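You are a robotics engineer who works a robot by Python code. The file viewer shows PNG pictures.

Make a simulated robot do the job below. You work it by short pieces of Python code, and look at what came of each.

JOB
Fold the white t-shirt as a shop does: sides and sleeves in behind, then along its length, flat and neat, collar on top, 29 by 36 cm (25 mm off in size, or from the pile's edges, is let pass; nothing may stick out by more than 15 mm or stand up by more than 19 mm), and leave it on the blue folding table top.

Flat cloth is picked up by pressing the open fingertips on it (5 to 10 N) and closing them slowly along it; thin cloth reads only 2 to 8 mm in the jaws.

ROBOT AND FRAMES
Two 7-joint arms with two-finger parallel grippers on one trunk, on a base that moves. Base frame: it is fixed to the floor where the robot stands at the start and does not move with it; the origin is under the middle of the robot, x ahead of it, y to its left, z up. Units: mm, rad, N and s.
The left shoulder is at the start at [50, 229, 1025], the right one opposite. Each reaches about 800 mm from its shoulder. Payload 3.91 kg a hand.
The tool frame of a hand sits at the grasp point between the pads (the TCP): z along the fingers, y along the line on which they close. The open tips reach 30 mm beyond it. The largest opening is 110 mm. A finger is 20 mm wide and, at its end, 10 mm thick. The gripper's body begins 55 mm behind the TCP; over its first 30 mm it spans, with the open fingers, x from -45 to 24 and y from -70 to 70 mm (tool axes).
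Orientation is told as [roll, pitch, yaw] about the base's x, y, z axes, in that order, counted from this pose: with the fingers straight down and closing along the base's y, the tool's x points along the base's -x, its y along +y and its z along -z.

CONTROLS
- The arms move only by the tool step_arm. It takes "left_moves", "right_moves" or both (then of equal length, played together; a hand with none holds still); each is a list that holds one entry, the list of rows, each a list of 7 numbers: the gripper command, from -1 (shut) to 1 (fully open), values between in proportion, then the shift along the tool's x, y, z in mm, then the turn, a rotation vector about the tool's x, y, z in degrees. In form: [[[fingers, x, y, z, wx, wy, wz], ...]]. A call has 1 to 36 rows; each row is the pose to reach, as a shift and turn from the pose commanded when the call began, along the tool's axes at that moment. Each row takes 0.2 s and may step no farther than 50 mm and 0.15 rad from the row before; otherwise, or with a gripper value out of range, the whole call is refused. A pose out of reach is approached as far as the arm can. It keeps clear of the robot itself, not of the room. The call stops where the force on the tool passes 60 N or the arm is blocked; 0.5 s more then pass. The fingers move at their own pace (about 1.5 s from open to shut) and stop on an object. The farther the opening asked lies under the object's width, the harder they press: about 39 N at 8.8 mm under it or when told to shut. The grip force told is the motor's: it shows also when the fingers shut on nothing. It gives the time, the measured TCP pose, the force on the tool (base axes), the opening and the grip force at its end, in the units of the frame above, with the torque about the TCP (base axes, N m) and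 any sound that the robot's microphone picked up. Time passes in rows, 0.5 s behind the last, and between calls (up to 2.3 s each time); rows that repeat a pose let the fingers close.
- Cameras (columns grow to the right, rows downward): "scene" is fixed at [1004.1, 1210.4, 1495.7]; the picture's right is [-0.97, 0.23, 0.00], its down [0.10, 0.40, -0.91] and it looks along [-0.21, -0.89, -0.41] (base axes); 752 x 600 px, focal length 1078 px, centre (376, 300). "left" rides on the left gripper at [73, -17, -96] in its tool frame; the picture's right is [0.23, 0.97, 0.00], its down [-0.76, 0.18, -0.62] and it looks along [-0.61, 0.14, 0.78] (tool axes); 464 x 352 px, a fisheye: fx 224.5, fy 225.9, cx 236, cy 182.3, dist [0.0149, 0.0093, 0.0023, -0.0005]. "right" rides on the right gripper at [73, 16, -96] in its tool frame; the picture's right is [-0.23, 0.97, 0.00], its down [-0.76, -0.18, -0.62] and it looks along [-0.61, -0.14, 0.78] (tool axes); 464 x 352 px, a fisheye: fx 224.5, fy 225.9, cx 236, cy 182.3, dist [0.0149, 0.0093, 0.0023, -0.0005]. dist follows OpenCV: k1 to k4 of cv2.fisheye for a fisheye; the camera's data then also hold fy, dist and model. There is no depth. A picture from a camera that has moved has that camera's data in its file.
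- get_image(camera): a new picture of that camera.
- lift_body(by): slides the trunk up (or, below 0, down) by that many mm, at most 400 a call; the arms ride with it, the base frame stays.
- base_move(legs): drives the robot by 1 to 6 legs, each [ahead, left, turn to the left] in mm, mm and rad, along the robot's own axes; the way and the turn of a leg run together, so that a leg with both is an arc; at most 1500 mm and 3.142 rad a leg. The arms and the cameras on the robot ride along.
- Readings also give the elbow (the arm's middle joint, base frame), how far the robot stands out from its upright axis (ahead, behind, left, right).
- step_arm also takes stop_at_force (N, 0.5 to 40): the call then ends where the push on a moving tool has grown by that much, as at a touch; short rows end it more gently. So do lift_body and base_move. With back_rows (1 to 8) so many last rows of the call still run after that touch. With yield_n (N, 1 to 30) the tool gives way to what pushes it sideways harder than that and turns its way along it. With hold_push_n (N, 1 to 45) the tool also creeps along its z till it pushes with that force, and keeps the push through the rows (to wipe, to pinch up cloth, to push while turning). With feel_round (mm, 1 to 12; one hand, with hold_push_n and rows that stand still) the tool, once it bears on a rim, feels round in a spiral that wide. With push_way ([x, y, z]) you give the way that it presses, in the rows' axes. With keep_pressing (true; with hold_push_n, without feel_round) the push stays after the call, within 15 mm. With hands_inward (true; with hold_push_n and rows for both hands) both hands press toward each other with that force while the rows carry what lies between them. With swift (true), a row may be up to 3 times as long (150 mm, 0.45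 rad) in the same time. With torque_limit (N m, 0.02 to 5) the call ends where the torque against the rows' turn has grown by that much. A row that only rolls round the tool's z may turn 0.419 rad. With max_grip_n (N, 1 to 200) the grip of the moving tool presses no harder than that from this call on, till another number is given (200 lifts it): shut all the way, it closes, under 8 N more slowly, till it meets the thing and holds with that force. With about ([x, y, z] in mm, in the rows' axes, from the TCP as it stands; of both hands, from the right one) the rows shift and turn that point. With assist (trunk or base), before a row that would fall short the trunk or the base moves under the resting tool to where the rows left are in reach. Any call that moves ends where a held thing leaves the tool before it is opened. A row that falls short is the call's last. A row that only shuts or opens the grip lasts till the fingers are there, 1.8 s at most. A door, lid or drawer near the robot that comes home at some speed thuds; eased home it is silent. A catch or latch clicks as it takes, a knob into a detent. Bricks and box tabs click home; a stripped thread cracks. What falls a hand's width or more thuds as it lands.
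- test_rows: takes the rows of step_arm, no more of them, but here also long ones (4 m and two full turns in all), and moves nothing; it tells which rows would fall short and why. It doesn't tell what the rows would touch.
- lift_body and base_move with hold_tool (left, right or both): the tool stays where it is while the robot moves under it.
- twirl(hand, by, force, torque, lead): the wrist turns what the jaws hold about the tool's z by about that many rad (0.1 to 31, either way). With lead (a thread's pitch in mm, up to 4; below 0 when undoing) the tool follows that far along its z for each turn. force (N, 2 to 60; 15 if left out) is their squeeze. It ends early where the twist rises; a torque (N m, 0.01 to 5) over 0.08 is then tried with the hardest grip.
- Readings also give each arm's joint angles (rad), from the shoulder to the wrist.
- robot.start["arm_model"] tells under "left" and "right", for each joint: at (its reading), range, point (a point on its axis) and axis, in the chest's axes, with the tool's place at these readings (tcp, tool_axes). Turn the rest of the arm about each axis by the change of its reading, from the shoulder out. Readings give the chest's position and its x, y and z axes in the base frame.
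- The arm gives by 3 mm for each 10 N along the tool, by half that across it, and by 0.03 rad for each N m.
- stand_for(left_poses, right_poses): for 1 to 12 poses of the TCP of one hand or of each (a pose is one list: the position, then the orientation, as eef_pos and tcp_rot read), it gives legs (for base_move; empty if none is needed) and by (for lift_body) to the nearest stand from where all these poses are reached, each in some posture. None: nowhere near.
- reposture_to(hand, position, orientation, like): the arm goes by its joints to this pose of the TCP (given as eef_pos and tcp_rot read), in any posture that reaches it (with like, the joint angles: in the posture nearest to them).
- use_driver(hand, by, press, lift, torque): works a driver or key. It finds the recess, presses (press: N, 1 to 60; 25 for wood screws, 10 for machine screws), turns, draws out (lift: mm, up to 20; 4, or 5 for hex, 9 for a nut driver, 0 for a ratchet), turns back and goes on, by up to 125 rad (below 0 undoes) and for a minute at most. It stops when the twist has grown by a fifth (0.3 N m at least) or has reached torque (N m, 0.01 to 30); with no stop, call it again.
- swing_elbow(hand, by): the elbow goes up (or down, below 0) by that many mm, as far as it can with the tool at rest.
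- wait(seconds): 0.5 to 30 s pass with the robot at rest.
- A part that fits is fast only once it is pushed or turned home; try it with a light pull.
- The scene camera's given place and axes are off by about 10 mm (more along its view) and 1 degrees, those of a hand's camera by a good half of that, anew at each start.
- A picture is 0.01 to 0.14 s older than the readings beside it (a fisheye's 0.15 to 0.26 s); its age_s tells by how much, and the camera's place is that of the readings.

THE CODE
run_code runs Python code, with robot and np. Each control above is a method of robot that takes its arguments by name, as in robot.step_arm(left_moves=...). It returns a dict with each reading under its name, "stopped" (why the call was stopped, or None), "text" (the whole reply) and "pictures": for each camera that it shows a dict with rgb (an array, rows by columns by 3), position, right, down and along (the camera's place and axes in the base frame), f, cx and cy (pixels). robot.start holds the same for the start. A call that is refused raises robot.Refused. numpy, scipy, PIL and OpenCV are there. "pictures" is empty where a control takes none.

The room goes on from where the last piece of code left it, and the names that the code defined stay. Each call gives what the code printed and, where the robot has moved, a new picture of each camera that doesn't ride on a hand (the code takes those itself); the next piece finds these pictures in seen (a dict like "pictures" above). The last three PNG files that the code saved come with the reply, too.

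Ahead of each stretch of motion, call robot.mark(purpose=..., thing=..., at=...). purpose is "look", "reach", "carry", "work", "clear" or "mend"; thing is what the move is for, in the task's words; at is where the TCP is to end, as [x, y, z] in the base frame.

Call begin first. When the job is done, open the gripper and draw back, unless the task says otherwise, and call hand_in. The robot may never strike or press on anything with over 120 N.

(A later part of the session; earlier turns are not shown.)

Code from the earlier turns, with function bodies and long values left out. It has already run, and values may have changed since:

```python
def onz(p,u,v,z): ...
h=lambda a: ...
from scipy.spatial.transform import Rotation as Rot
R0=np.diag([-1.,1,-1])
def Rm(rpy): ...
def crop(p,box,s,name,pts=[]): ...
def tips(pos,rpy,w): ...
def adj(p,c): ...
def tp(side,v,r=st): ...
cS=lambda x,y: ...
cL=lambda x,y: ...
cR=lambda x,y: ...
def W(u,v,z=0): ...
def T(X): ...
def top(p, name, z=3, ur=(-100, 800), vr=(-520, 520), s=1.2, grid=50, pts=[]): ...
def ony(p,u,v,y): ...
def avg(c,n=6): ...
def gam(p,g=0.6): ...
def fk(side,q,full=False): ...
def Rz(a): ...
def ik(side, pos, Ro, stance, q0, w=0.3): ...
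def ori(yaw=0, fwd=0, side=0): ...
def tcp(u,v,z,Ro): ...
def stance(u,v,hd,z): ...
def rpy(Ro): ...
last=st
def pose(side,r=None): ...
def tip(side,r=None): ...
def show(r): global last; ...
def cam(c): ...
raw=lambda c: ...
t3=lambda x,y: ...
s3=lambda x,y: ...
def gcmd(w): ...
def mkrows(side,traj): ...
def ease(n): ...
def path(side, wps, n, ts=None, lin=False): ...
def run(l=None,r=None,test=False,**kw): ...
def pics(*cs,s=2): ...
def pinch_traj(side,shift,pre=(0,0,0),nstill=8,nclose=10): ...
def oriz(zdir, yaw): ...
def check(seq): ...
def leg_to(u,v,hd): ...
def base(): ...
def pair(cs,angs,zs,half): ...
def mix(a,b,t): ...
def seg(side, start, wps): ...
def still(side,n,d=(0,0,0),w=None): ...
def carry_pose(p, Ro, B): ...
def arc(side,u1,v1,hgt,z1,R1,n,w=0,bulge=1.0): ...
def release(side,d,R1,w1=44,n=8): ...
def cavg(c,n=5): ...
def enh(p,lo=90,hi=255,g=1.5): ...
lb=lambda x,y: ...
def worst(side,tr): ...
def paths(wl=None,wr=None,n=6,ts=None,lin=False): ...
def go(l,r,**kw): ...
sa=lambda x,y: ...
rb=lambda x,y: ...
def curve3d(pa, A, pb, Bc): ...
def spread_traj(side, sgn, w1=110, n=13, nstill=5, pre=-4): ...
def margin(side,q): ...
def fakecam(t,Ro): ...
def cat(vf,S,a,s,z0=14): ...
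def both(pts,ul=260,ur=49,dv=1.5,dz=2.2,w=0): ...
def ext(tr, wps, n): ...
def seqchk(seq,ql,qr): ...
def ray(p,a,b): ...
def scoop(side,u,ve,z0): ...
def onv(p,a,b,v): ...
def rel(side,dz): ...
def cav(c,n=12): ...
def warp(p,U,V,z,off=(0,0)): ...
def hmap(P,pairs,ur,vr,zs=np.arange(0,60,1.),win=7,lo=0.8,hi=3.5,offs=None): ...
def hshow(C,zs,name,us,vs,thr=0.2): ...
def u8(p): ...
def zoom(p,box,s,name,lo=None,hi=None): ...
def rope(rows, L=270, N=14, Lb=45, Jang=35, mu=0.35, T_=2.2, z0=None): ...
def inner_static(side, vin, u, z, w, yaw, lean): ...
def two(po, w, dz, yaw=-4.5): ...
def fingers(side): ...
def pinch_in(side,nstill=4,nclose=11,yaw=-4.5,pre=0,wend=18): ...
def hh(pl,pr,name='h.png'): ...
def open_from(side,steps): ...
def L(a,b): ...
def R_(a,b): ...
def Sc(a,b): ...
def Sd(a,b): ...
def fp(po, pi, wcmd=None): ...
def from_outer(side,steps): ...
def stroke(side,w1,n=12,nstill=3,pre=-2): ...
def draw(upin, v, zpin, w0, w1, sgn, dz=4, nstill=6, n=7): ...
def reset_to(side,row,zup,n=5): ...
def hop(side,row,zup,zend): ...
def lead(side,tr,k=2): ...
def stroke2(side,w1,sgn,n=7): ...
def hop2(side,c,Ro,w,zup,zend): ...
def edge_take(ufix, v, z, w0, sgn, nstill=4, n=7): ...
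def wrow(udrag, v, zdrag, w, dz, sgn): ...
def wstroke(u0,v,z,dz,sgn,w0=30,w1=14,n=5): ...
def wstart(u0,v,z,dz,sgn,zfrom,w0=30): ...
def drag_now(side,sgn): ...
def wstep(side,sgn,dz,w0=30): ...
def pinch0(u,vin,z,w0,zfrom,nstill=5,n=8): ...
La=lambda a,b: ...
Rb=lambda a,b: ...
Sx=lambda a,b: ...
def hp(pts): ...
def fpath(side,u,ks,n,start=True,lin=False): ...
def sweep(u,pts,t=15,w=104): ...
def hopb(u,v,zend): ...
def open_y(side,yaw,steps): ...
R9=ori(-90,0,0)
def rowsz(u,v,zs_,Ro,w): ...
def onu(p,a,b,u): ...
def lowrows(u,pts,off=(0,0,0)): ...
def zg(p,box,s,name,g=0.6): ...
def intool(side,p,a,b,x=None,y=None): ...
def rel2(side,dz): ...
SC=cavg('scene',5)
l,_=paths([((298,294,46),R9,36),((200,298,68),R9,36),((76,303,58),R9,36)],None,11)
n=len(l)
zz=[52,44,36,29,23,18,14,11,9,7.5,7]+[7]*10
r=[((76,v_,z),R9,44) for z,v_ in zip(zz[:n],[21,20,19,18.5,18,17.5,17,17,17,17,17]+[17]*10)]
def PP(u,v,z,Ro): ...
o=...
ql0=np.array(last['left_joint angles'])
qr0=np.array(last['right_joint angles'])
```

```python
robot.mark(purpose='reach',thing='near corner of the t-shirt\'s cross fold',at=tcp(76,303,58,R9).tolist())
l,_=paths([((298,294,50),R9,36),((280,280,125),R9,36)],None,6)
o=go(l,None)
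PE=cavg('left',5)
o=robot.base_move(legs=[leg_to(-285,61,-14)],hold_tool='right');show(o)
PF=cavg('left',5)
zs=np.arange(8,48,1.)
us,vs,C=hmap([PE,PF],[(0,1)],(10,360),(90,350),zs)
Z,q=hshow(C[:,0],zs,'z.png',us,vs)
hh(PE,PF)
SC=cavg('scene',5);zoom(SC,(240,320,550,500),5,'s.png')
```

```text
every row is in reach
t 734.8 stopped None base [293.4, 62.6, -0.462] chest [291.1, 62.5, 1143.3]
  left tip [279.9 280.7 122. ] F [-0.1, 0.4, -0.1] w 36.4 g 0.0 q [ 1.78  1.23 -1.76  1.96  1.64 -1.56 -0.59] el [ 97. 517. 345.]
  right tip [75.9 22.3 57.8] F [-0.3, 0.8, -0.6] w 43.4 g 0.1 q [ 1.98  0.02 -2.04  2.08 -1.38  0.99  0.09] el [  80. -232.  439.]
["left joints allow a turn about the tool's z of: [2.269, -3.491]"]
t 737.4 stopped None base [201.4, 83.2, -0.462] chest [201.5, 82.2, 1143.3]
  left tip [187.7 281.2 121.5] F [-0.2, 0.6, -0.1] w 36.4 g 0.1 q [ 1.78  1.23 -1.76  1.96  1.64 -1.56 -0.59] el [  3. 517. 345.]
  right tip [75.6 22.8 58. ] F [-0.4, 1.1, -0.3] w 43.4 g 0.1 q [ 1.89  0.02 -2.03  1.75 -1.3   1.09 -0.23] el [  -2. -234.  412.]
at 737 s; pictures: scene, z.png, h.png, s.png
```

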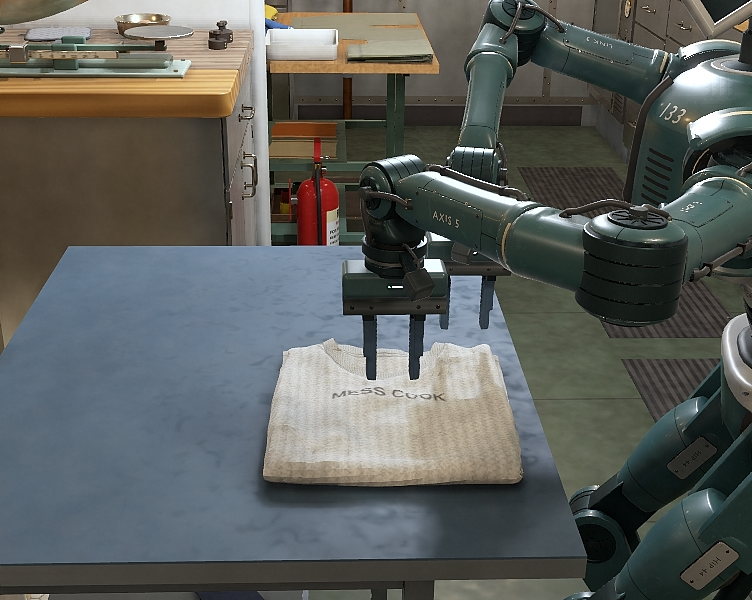

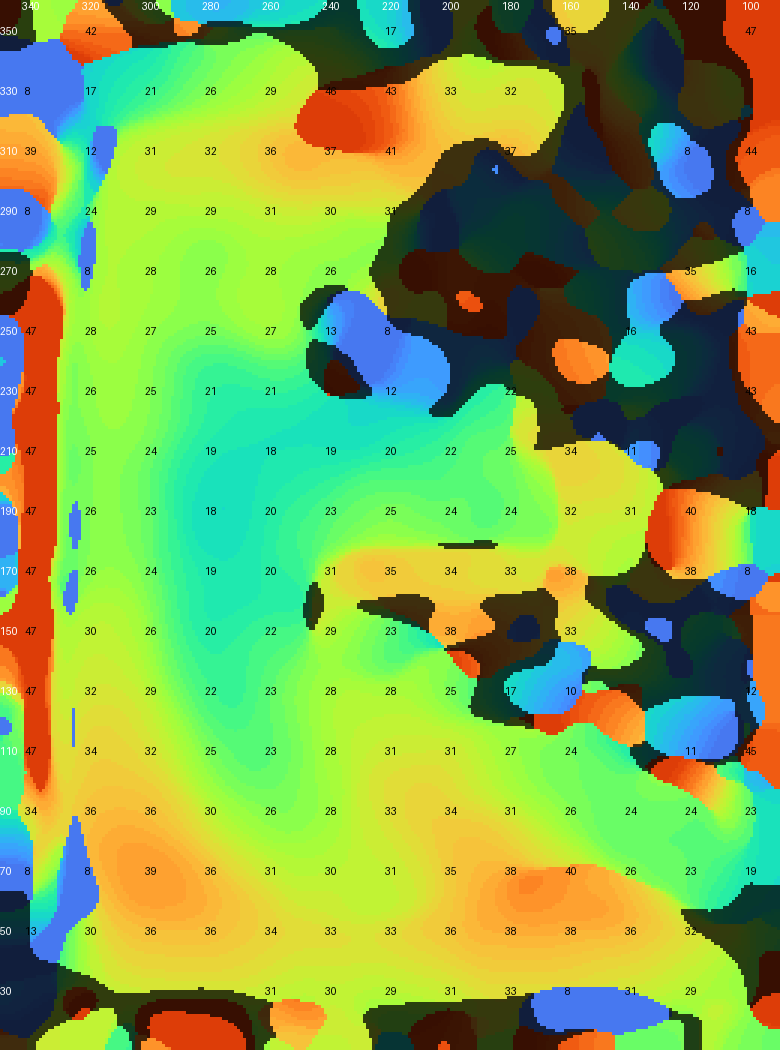

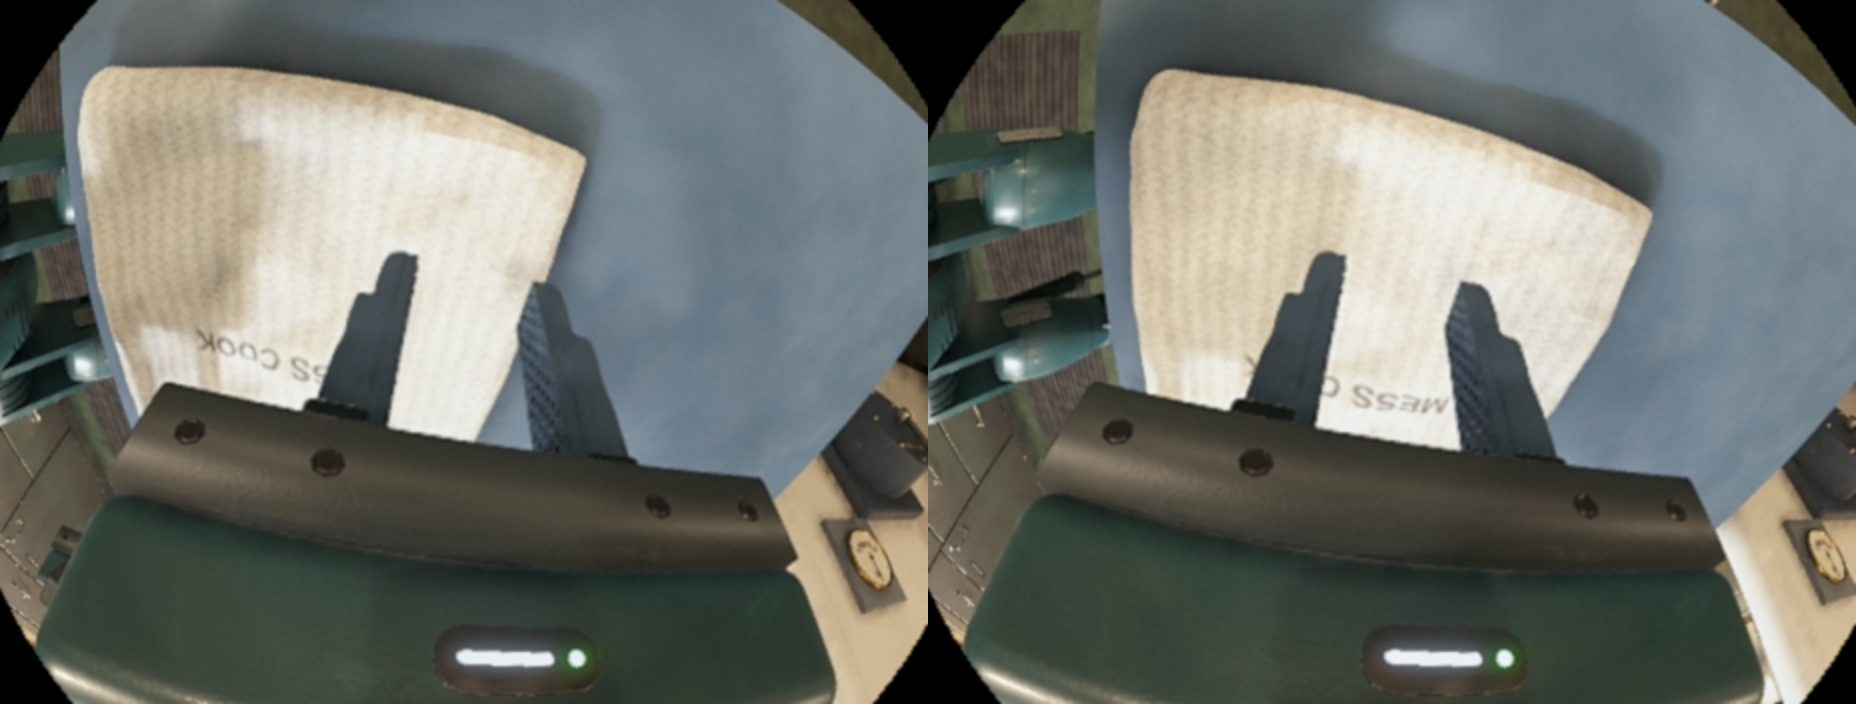

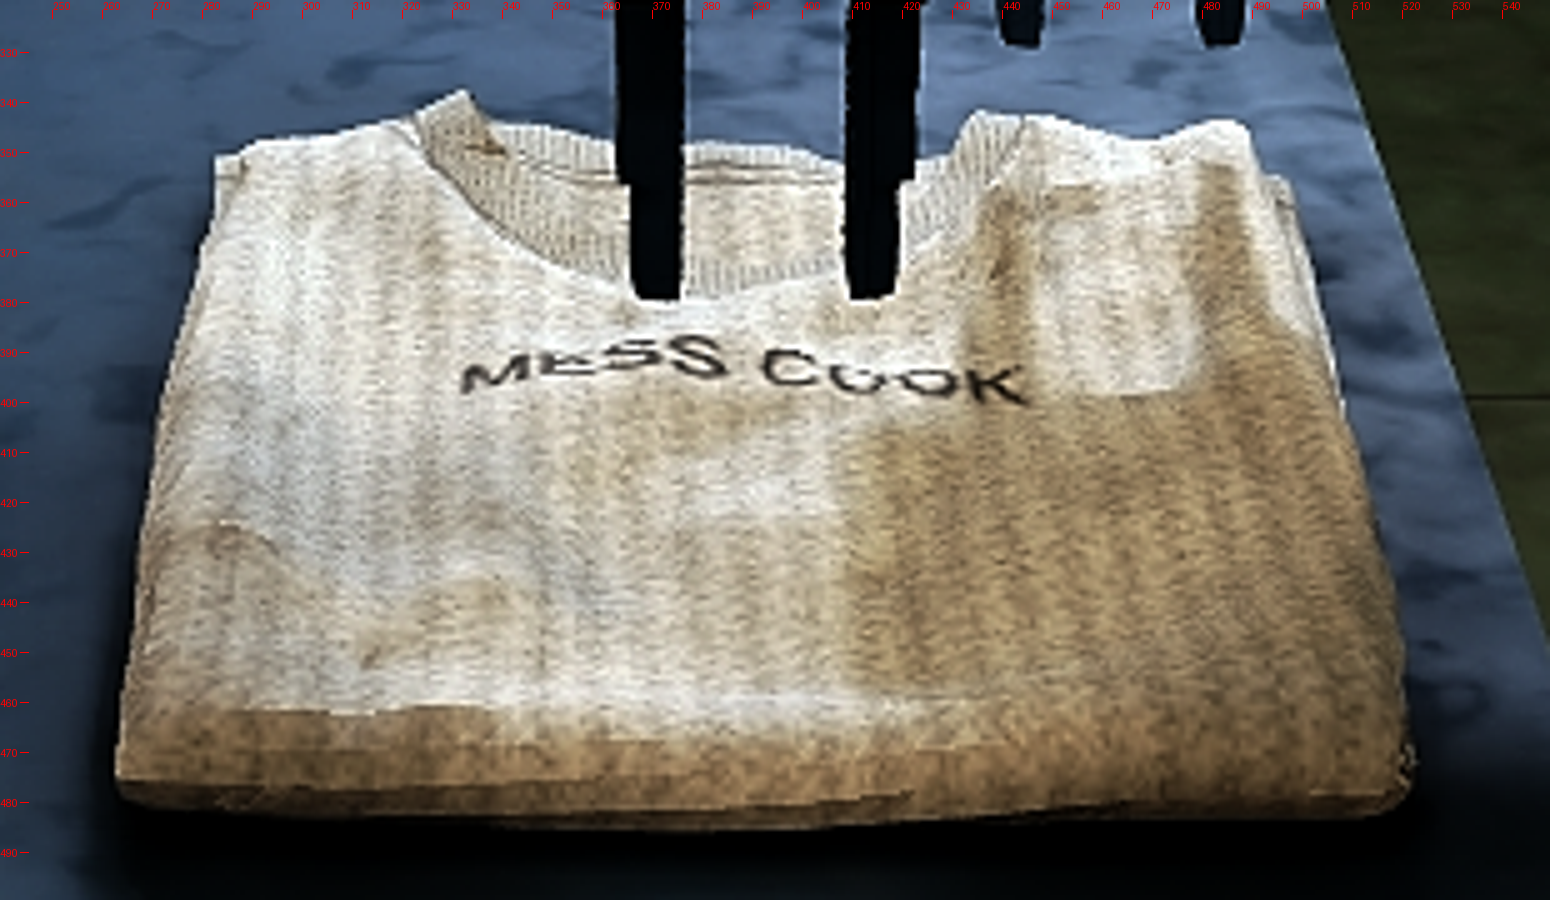

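```python
robot.mark(purpose='work',thing='press the near corner of the t-shirt\'s cross fold flat, the other hand holding the shoulder',at=tcp(78,309,10,R9).tolist())
l,_=paths([((78,301,52),R9,36)],None,7)
n=len(l)
zz=[50,41,32,24,18,13,10,8,7]+[7]*20;vv=[21,20,19,18.5,18,17.5,17,17,17]+[17]*20
l+=[((78,v_,z),R9,36) for v_,z in [(301,44),(301.5,37),(303,30),(304.5,24),(306,19),(307.5,15),(308.5,12),(309,10),(309,9.5)]]
r=[((76,v_,z),R9,44) for z,v_ in zip(zz[:len(l)],vv)]
o=go(l,r)
PD=cavg('left',4);RC=cavg('right',3);hh(PD,RC)
SC=cavg('scene',5);zoom(SC,(240,320,550,500),5,'s.png')
top(PD,'tl.png',z=15,ur=(0,260),vr=(220,380),s=4,grid=20)
```

```text
every row is in reach
t 740.7 stopped None base [201.2, 83.2, -0.462] chest [200.5, 81.6, 1143.3]
  left tip [ 77.6 307.6  12. ] F [-0.8, -1.3, 4.3] w 36.4 g 0.1 q [ 1.52  1.49 -1.89  2.33  1.31 -1.3  -0.46] el [-67. 558. 315.]
  right tip [75.6 17.7  8.4] F [-0.5, 1.9, 3.5] w 43.4 g 0.1 q [ 1.8  -0.   -2.11  1.72 -1.39  1.01 -0.21] el [   5. -231.  383.]
["left joints allow a turn about the tool's z of: [2.443, -3.316]", "right joints allow a turn about the tool's z of: [3.491, -2.793]"]
at 741 s; pictures: scene, h.png, s.png, tl.png
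```

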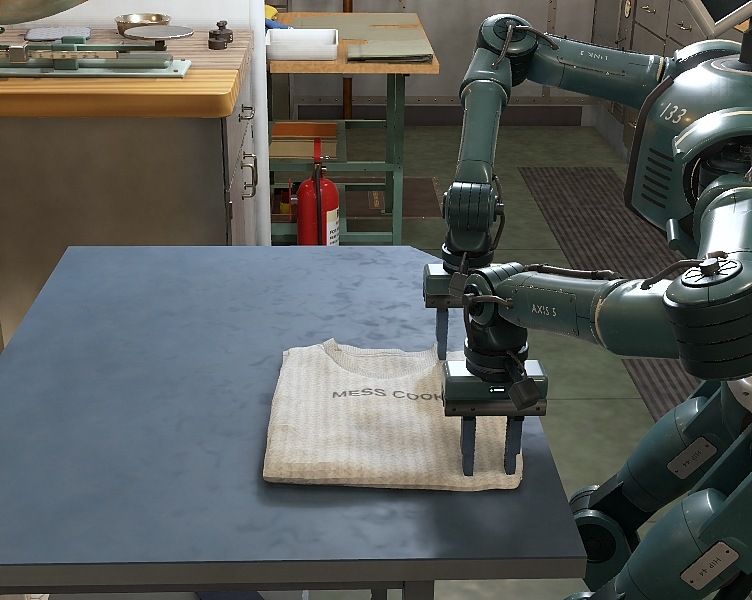

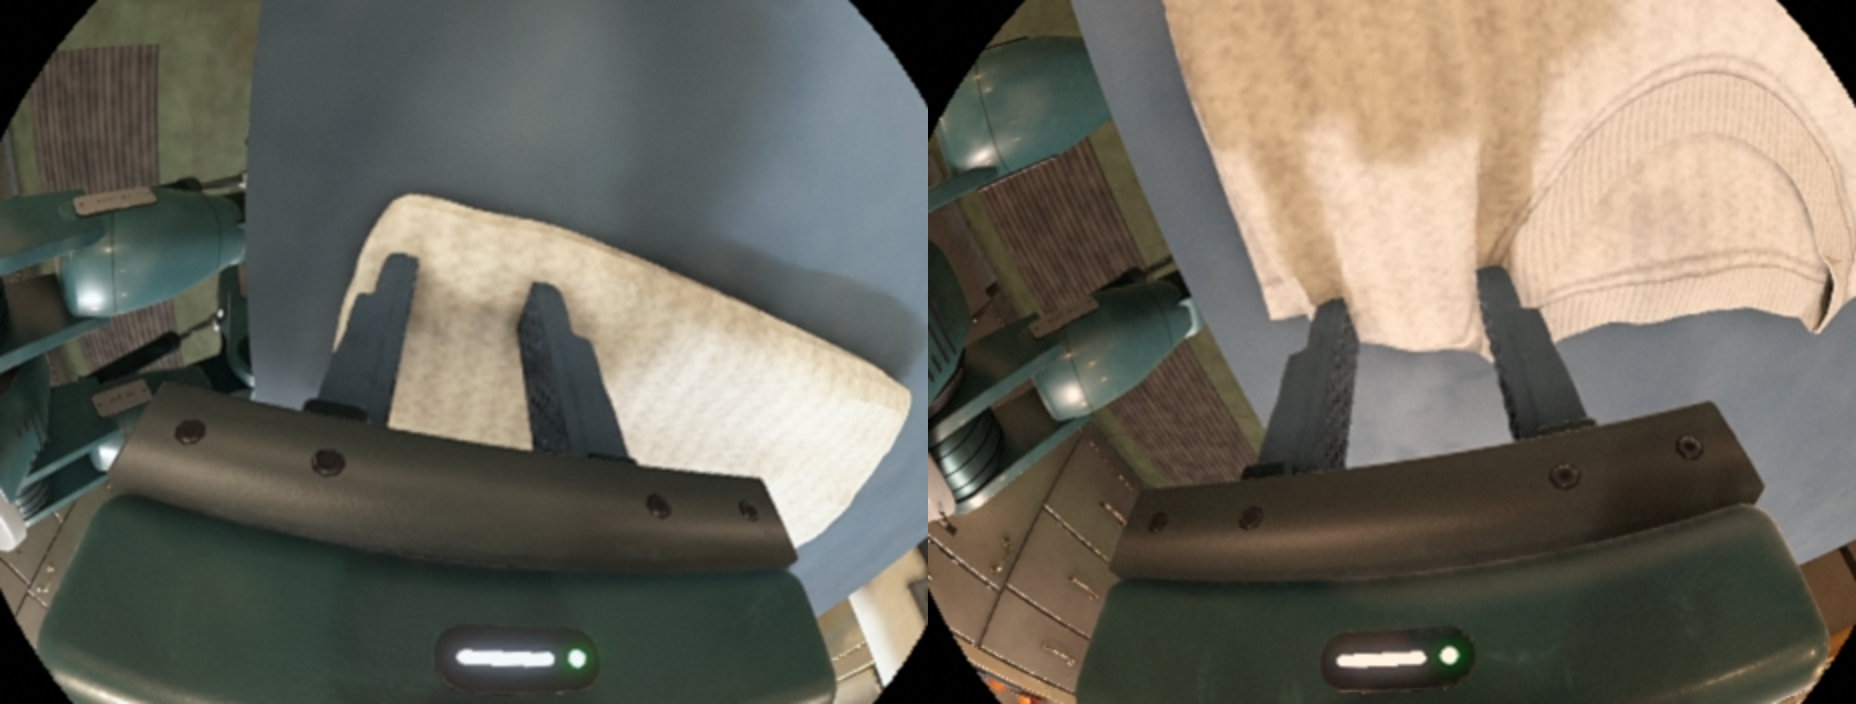

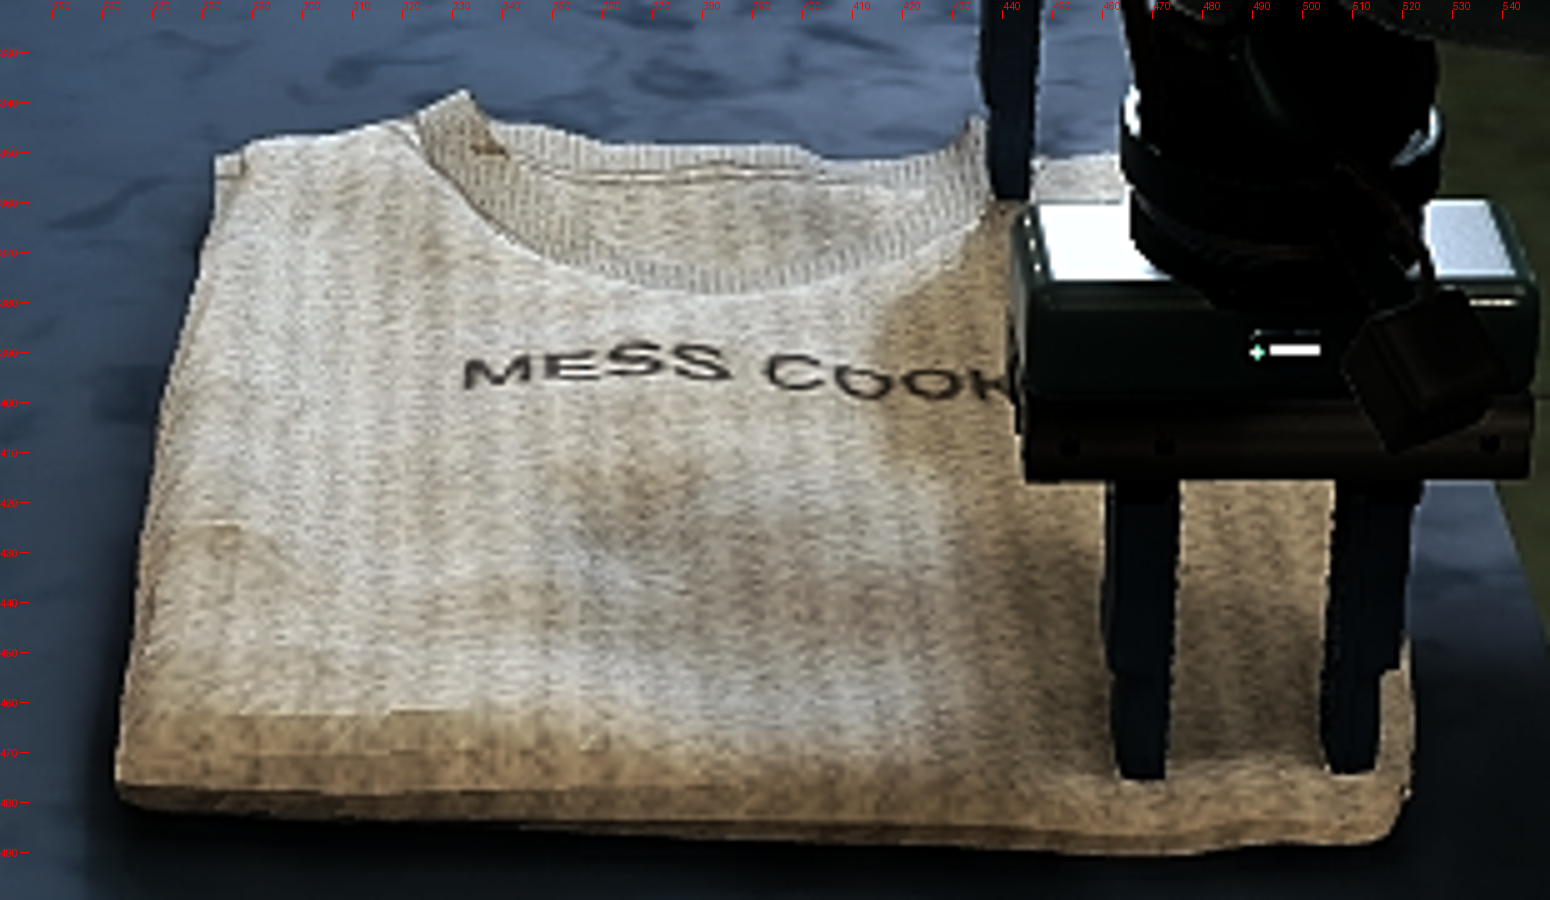

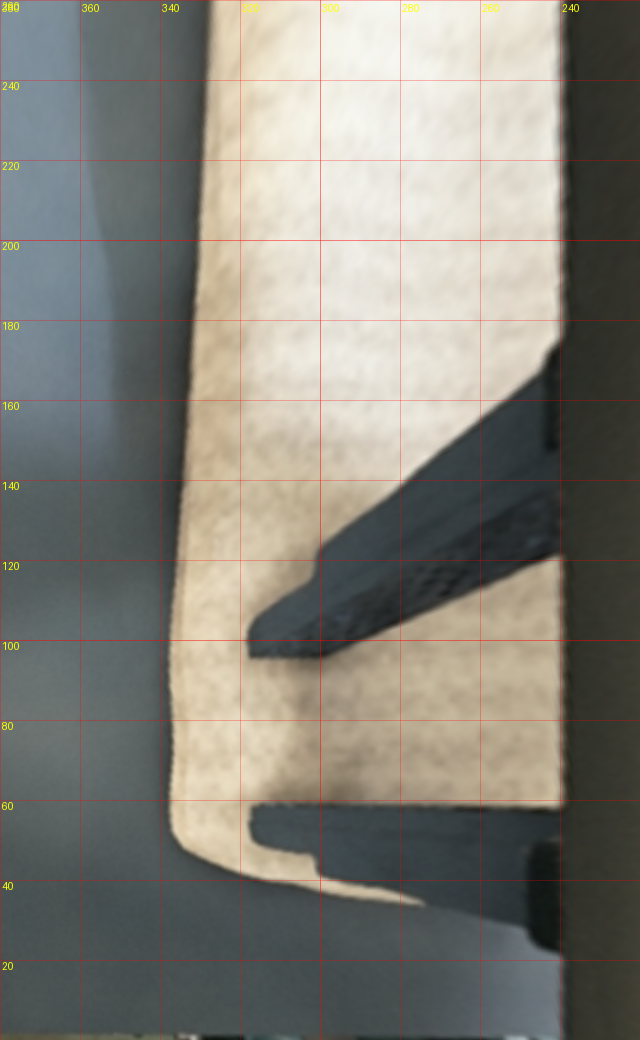

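```python
robot.mark(purpose='work',thing='press the near side edge of the t-shirt flat',at=tcp(72,168,11,R9).tolist())
l,r=paths([((78,309,46),R9,36),((72,240,64),R9,30),((68,168,50),R9,26)],[((76,17,48),R9,44),((100,8,85),R9,60),((120,0,110),R9,80)],10)
l+=[((u_,168,z),R9,26) for u_,z in [(68,42),(68.5,34),(69.5,27),(70.5,21),(71.5,16),(72,12.5),(72,10.5),(72,10)]]
r=r+[r[-1]]*(len(l)-len(r))
o=go(l,r)
PD=cavg('left',4);RD=cavg('right',5);hh(PD,RD)
SC=cavg('scene',5);zoom(SC,(240,320,550,500),5,'s.png')
top(RD,'tr.png',z=18,ur=(0,360),vr=(-60,200),s=3,grid=20)
```

```text
every row is in reach
t 744.4 stopped None base [201.2, 83.3, -0.462] chest [200.5, 82.0, 1144.2]
  left tip [ 72.4 168.6  10.4] F [-1.3, 1.7, 8.2] w 24.9 g 0.0 q [ 1.51  0.96 -1.87  2.28  1.31 -1.33  0.04] el [ 62. 461. 306.]
  right tip [119.3  -0.5 108.8] F [-0.6, 1.2, -0.2] w 80.1 g 0.1 q [ 1.94  0.08 -1.97  1.63 -1.21  1.21 -0.41] el [ -12. -252.  428.]
["left joints allow a turn about the tool's z of: [3.142, -2.967]", "right joints allow a turn about the tool's z of: [4.014, -2.618]"]
at 745 s; pictures: scene, h.png, s.png, tr.png
```

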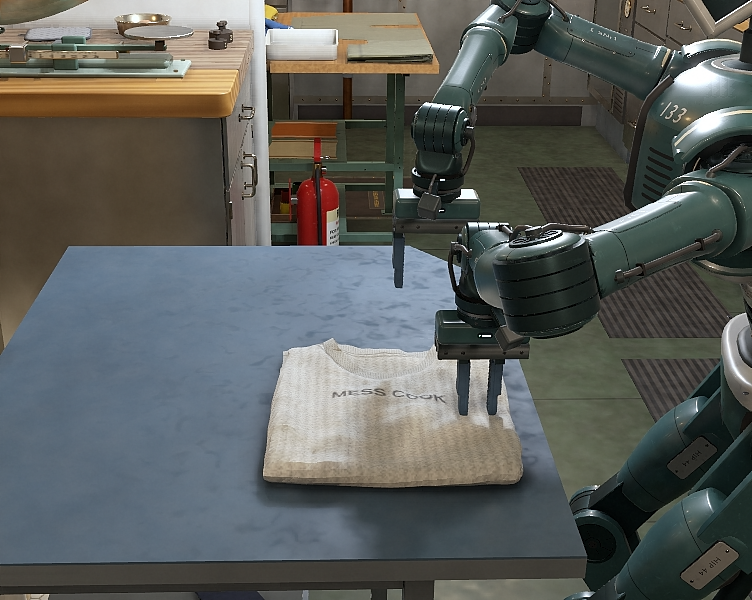

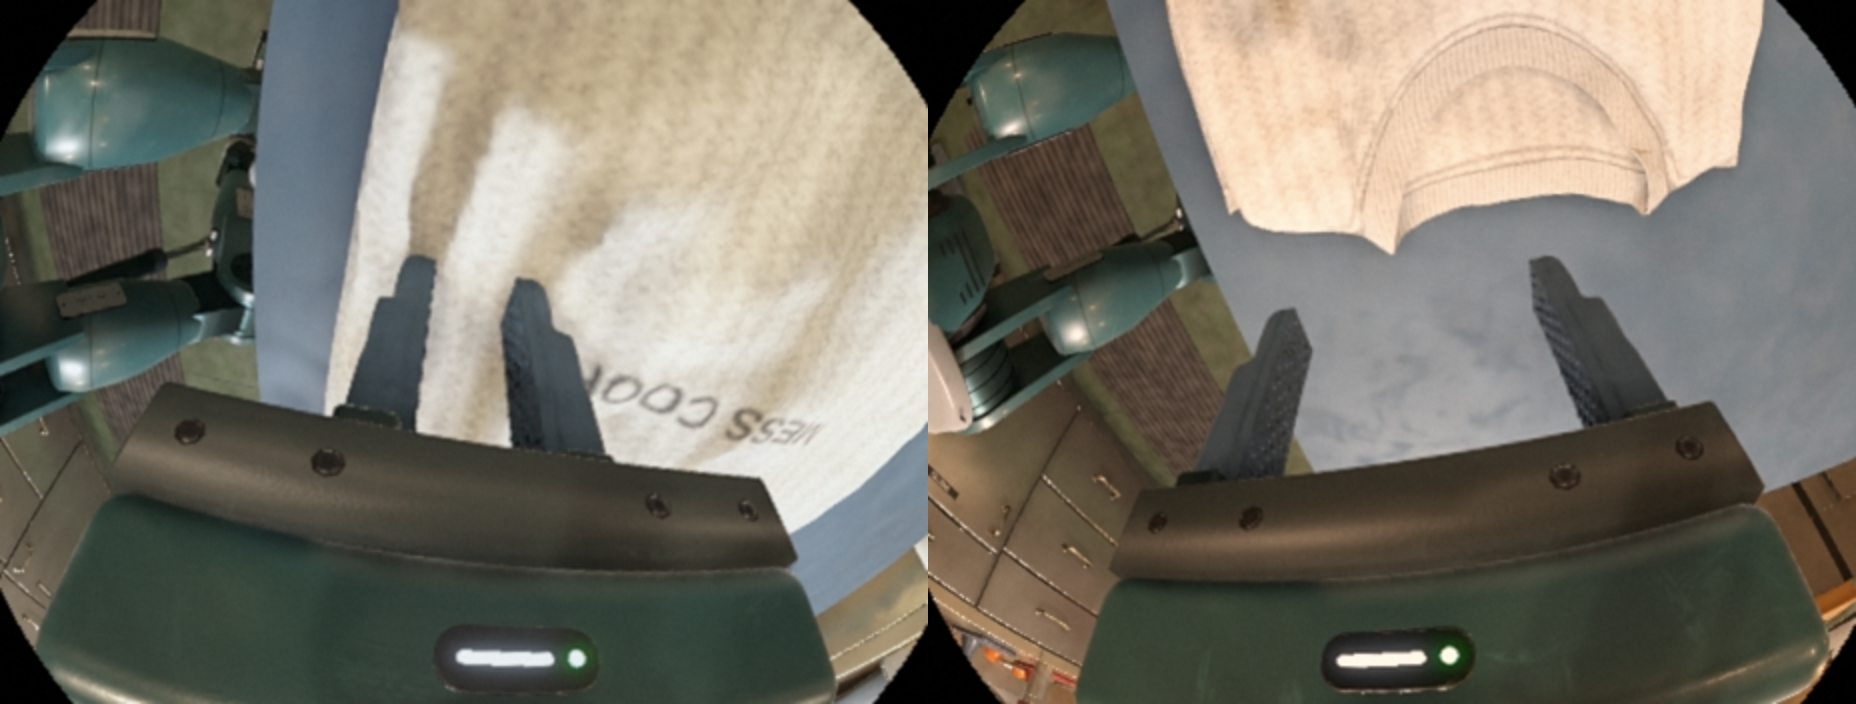

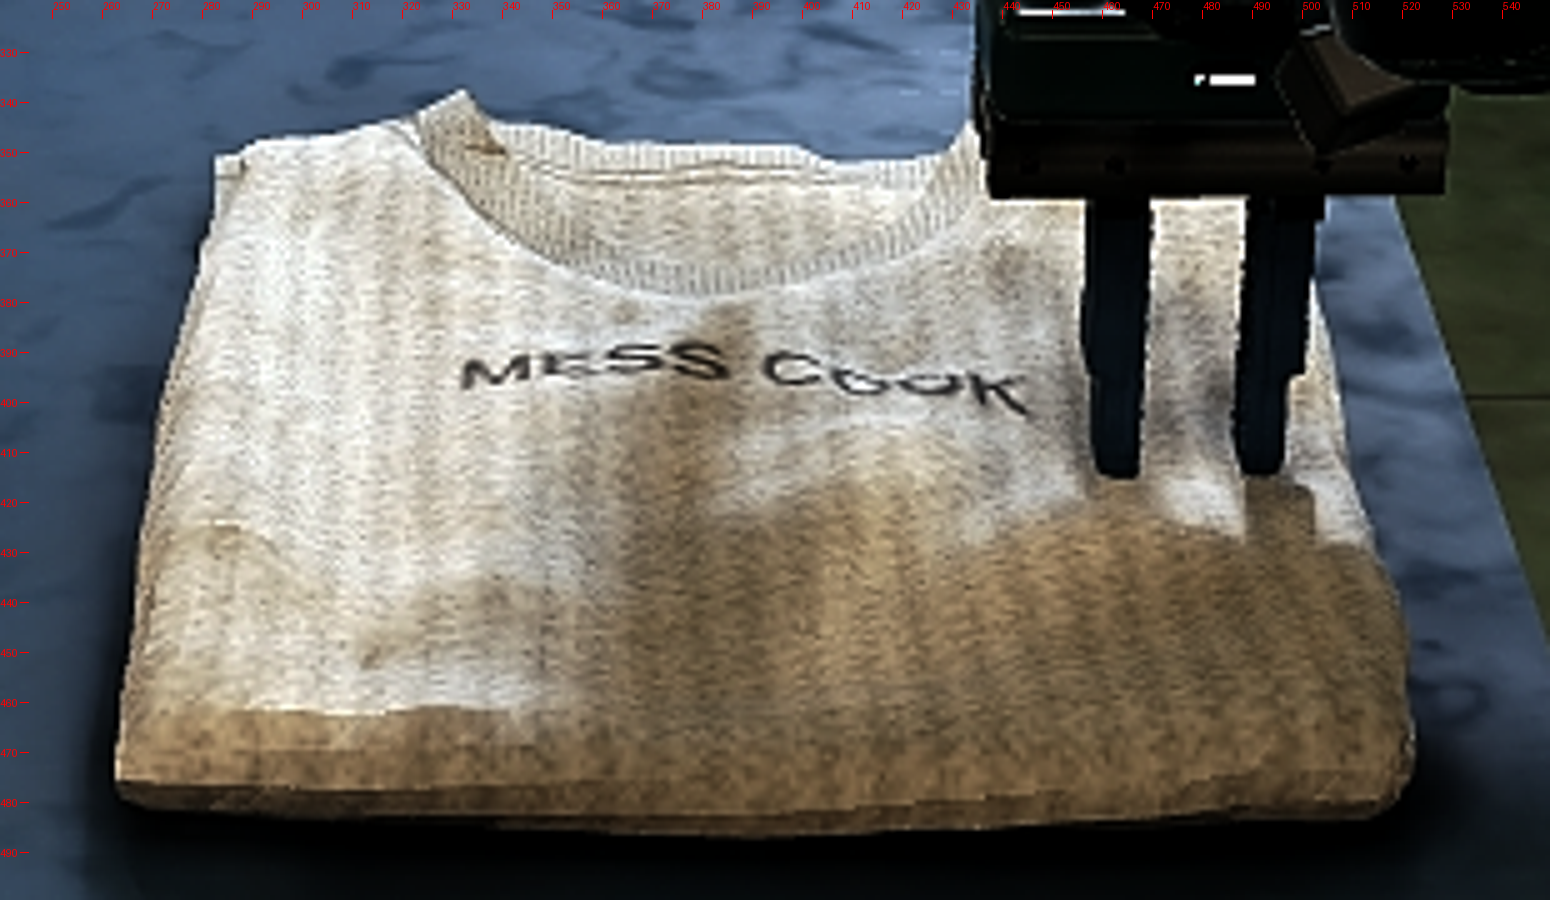

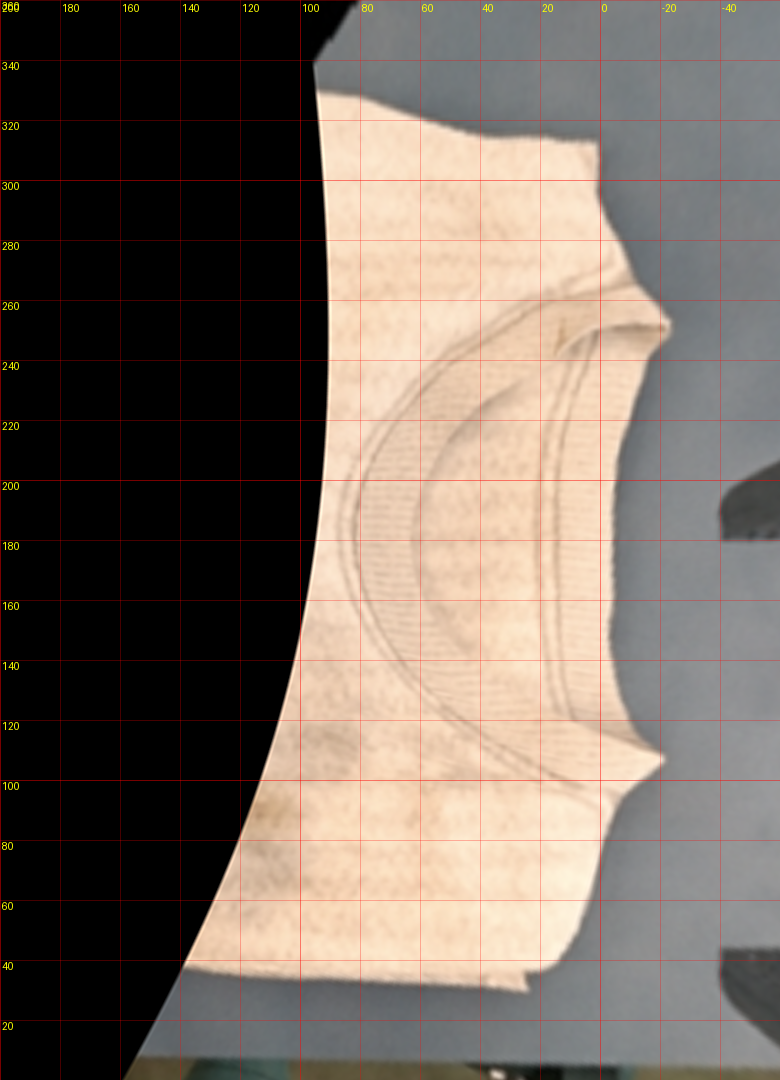

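```python
robot.mark(purpose='reach',thing='far side edge of the t-shirt',at=tcp(250,270,120,R9).tolist())
l,_=paths([((72,168,48),R9,26),((150,275,135),R9,30)],None,7)
o=go(l,None)
PG=cavg('left',6)
l,_=paths([((245,270,130),R9,30)],None,4)
o=go(l,None)
PH=cavg('left',6)
zs=np.arange(10,48,1.)
us,vs,C=hmap([PG,PH],[(0,1)],(10,360),(70,350),zs)
Z,q=hshow(C[:,0],zs,'z.png',us,vs)
hh(PG,PH)
SC=cavg('scene',5);zoom(SC,(240,320,550,500),5,'s.png')
```

```text
every row is in reach
t 746.4 stopped None base [201.3, 83.2, -0.462] chest [201.2, 81.9, 1142.6]
  left tip [151.3 275.3 132.3] F [-0.2, 0.4, 0.0] w 28.0 g 0.1 q [ 1.81  1.28 -1.74  2.11  1.66 -1.59 -0.51] el [-10. 528. 345.]
  right tip [119.5  -0.4 108.7] F [-0.4, 1.3, -0.4] w 80.1 g 0.0 q [ 1.94  0.08 -1.96  1.63 -1.21  1.22 -0.42] el [ -12. -252.  427.]
["left joints allow a turn about the tool's z of: [2.443, -3.491]"]
every row is in reach
t 747.7 stopped None base [201.2, 83.2, -0.462] chest [201.2, 81.9, 1142.6]
  left tip [244.8 269.6 130.1] F [-0.4, 0.5, -0.1] w 28.0 g 0.1 q [ 1.74  1.08 -1.71  1.72  1.65 -1.57 -0.69] el [ 38. 487. 348.]
  right tip [119.6  -0.5 108.7] F [-0.4, 1.2, -0.4] w 80.1 g 0.1 q [ 1.94  0.08 -1.96  1.63 -1.21  1.22 -0.42] el [ -12. -252.  427.]
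["left joints allow a turn about the tool's z of: [2.269, -3.665]"]
at 748 s; pictures: scene, z.png, h.png, s.png
```

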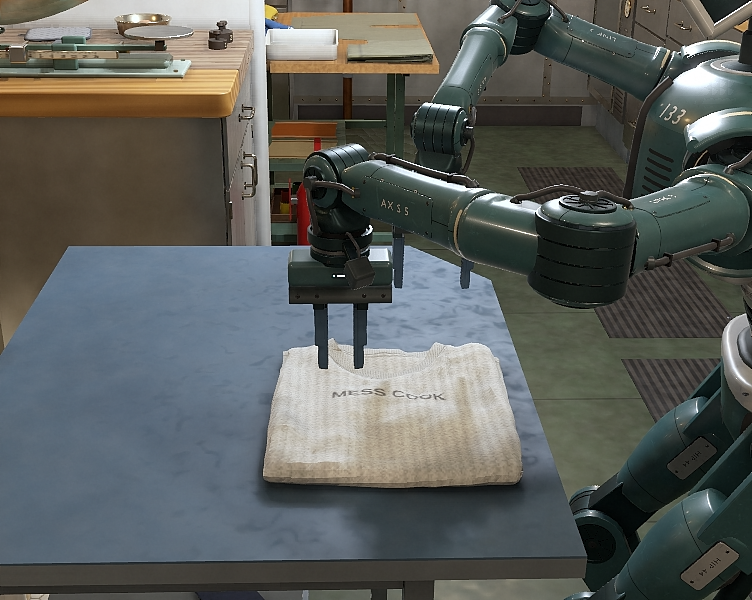

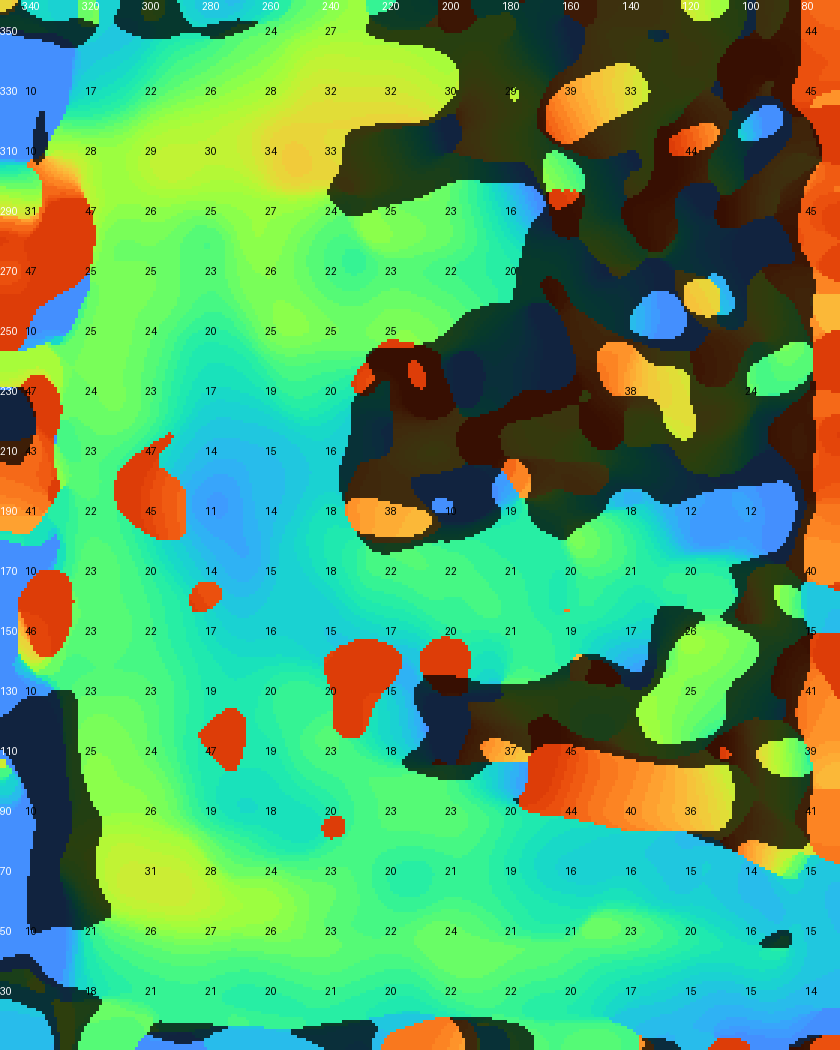

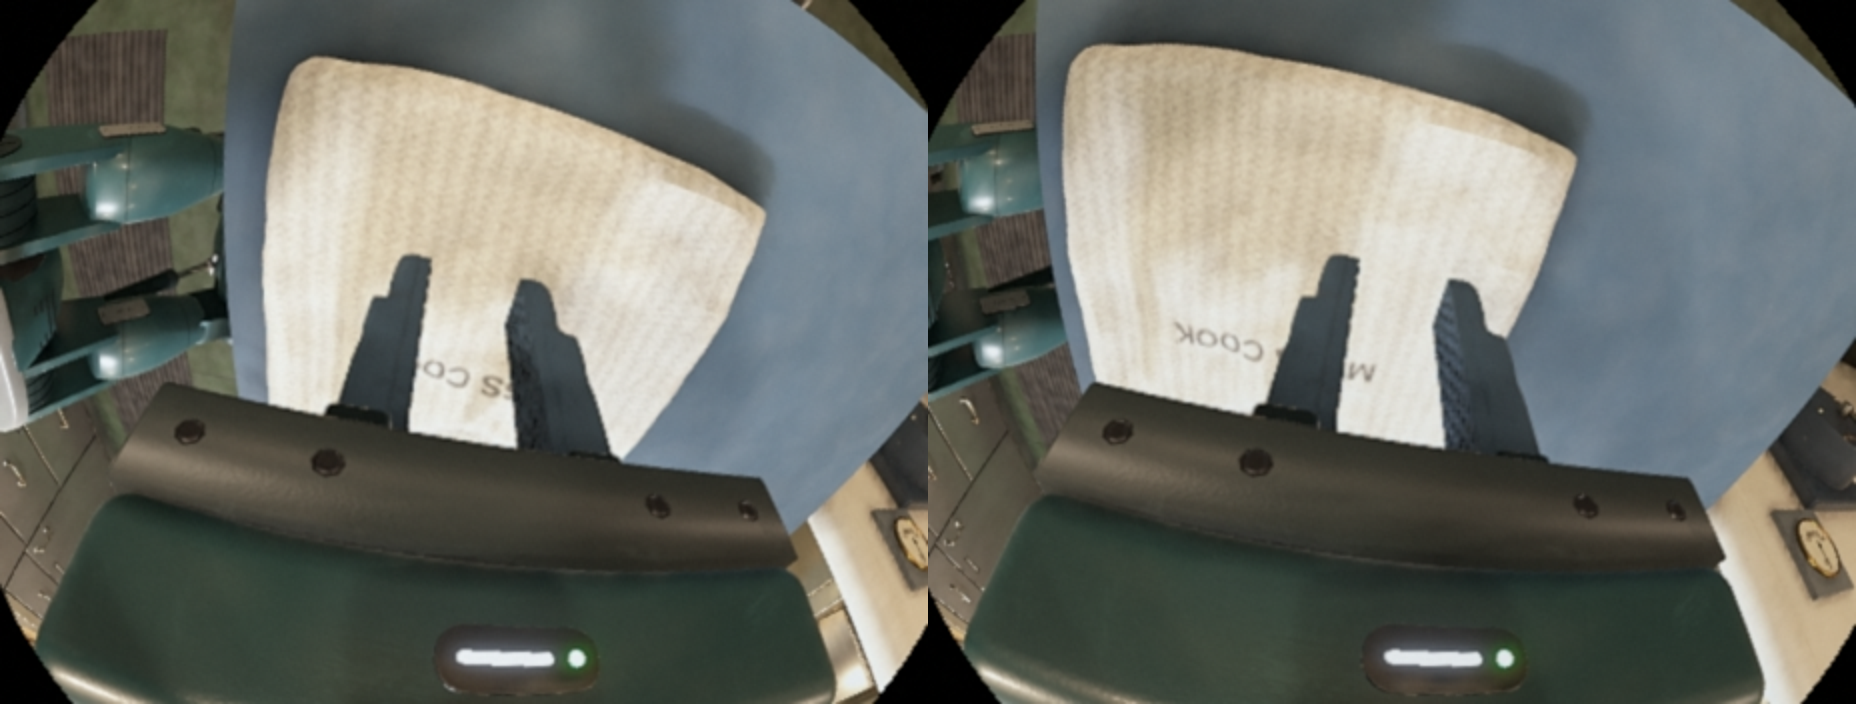

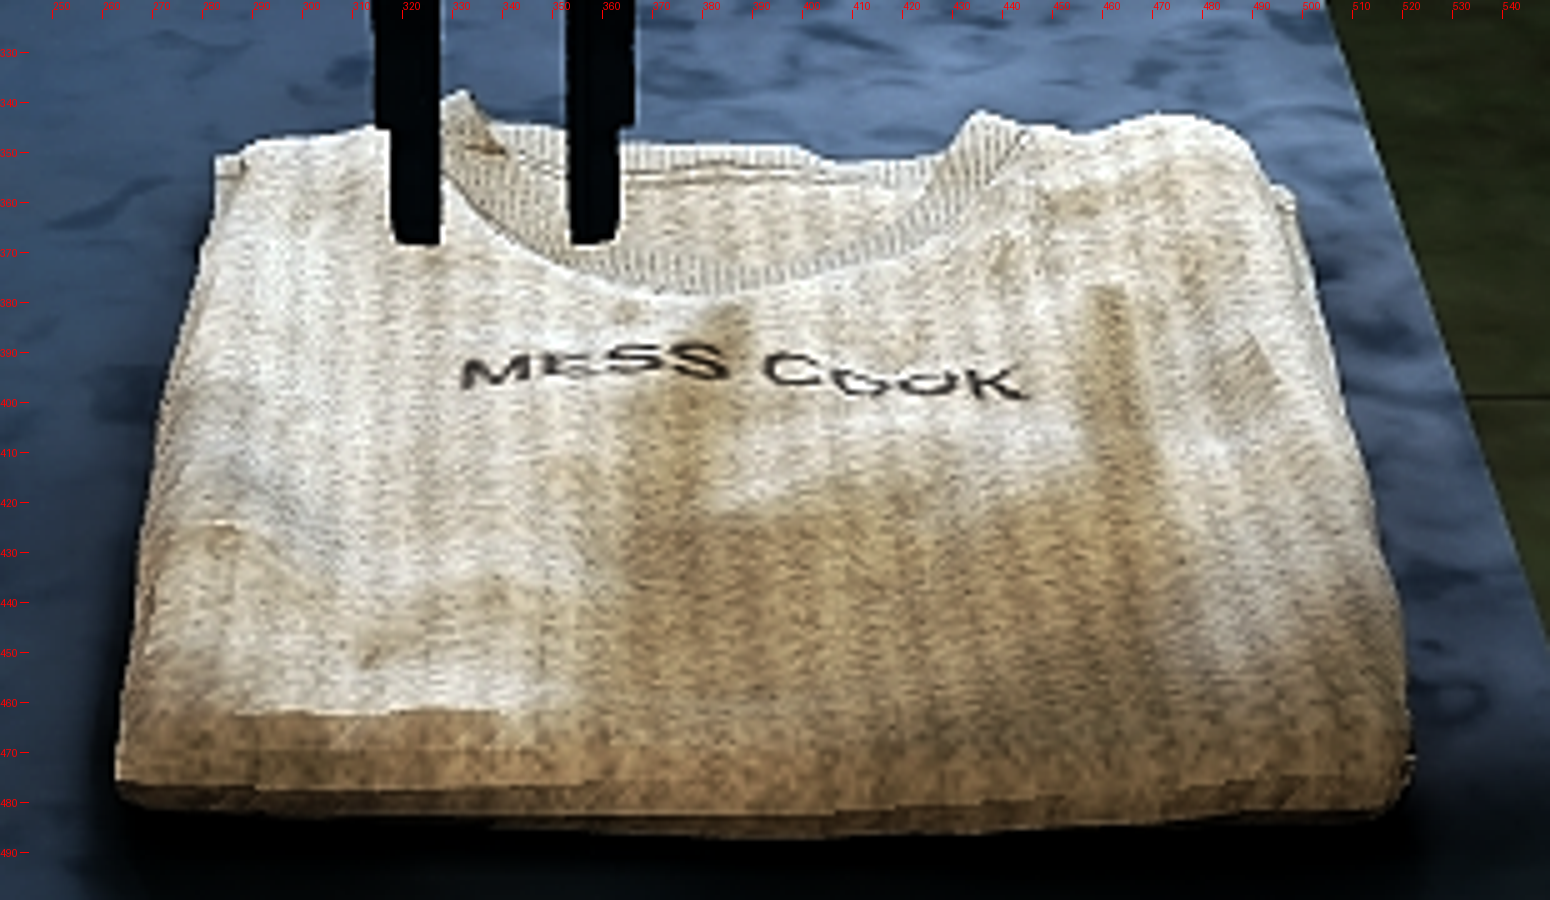

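```python
robot.mark(purpose='work',thing='press the far side edge of the t-shirt flat',at=tcp(297,238,11,R9).tolist())
l,_=paths([((300,238,50),R9,26)],None,5)
l+=[((u_,238,z),R9,26) for u_,z in [(300,42),(299.5,34),(299,27),(298.5,21),(297.5,16),(297,12.5),(297,10.5),(297,10)]]
o=go(l,None)
PI=cavg('left',3)
robot.mark(purpose='work',thing='press the far side edge of the t-shirt flat',at=tcp(296,150,11,R9).tolist())
l,_=paths([((297,238,44),R9,26),((299,194,58),R9,26),((299,152,48),R9,26)],None,7)
print(run(l,None,test=True)['text'])
hh(PI,cavg('right',2))
SC=cavg('scene',5);zoom(SC,(240,320,550,500),5,'s.png')
top(PI,'tl.png',z=15,ur=(160,380),vr=(140,360),s=4,grid=20)
```

```text
every row is in reach
t 750.5 stopped None base [201.3, 83.2, -0.462] chest [200.9, 81.9, 1143.0]
  left tip [297.7 237.2  12.4] F [0.2, 0.6, 4.8] w 24.9 g 0.2 q [ 1.53  0.86 -1.81  1.41  1.59 -1.3  -0.77] el [ 81. 433. 310.]
  right tip [119.4  -0.5 108.9] F [-0.2, 1.2, -0.4] w 80.1 g 0.0 q [ 1.94  0.08 -1.96  1.63 -1.21  1.21 -0.42] el [ -12. -252.  427.]
["left joints allow a turn about the tool's z of: [2.094, -3.665]"]
every row is in reach
every row is in reach
at 751 s; pictures: scene, h.png, s.png, tl.png
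```

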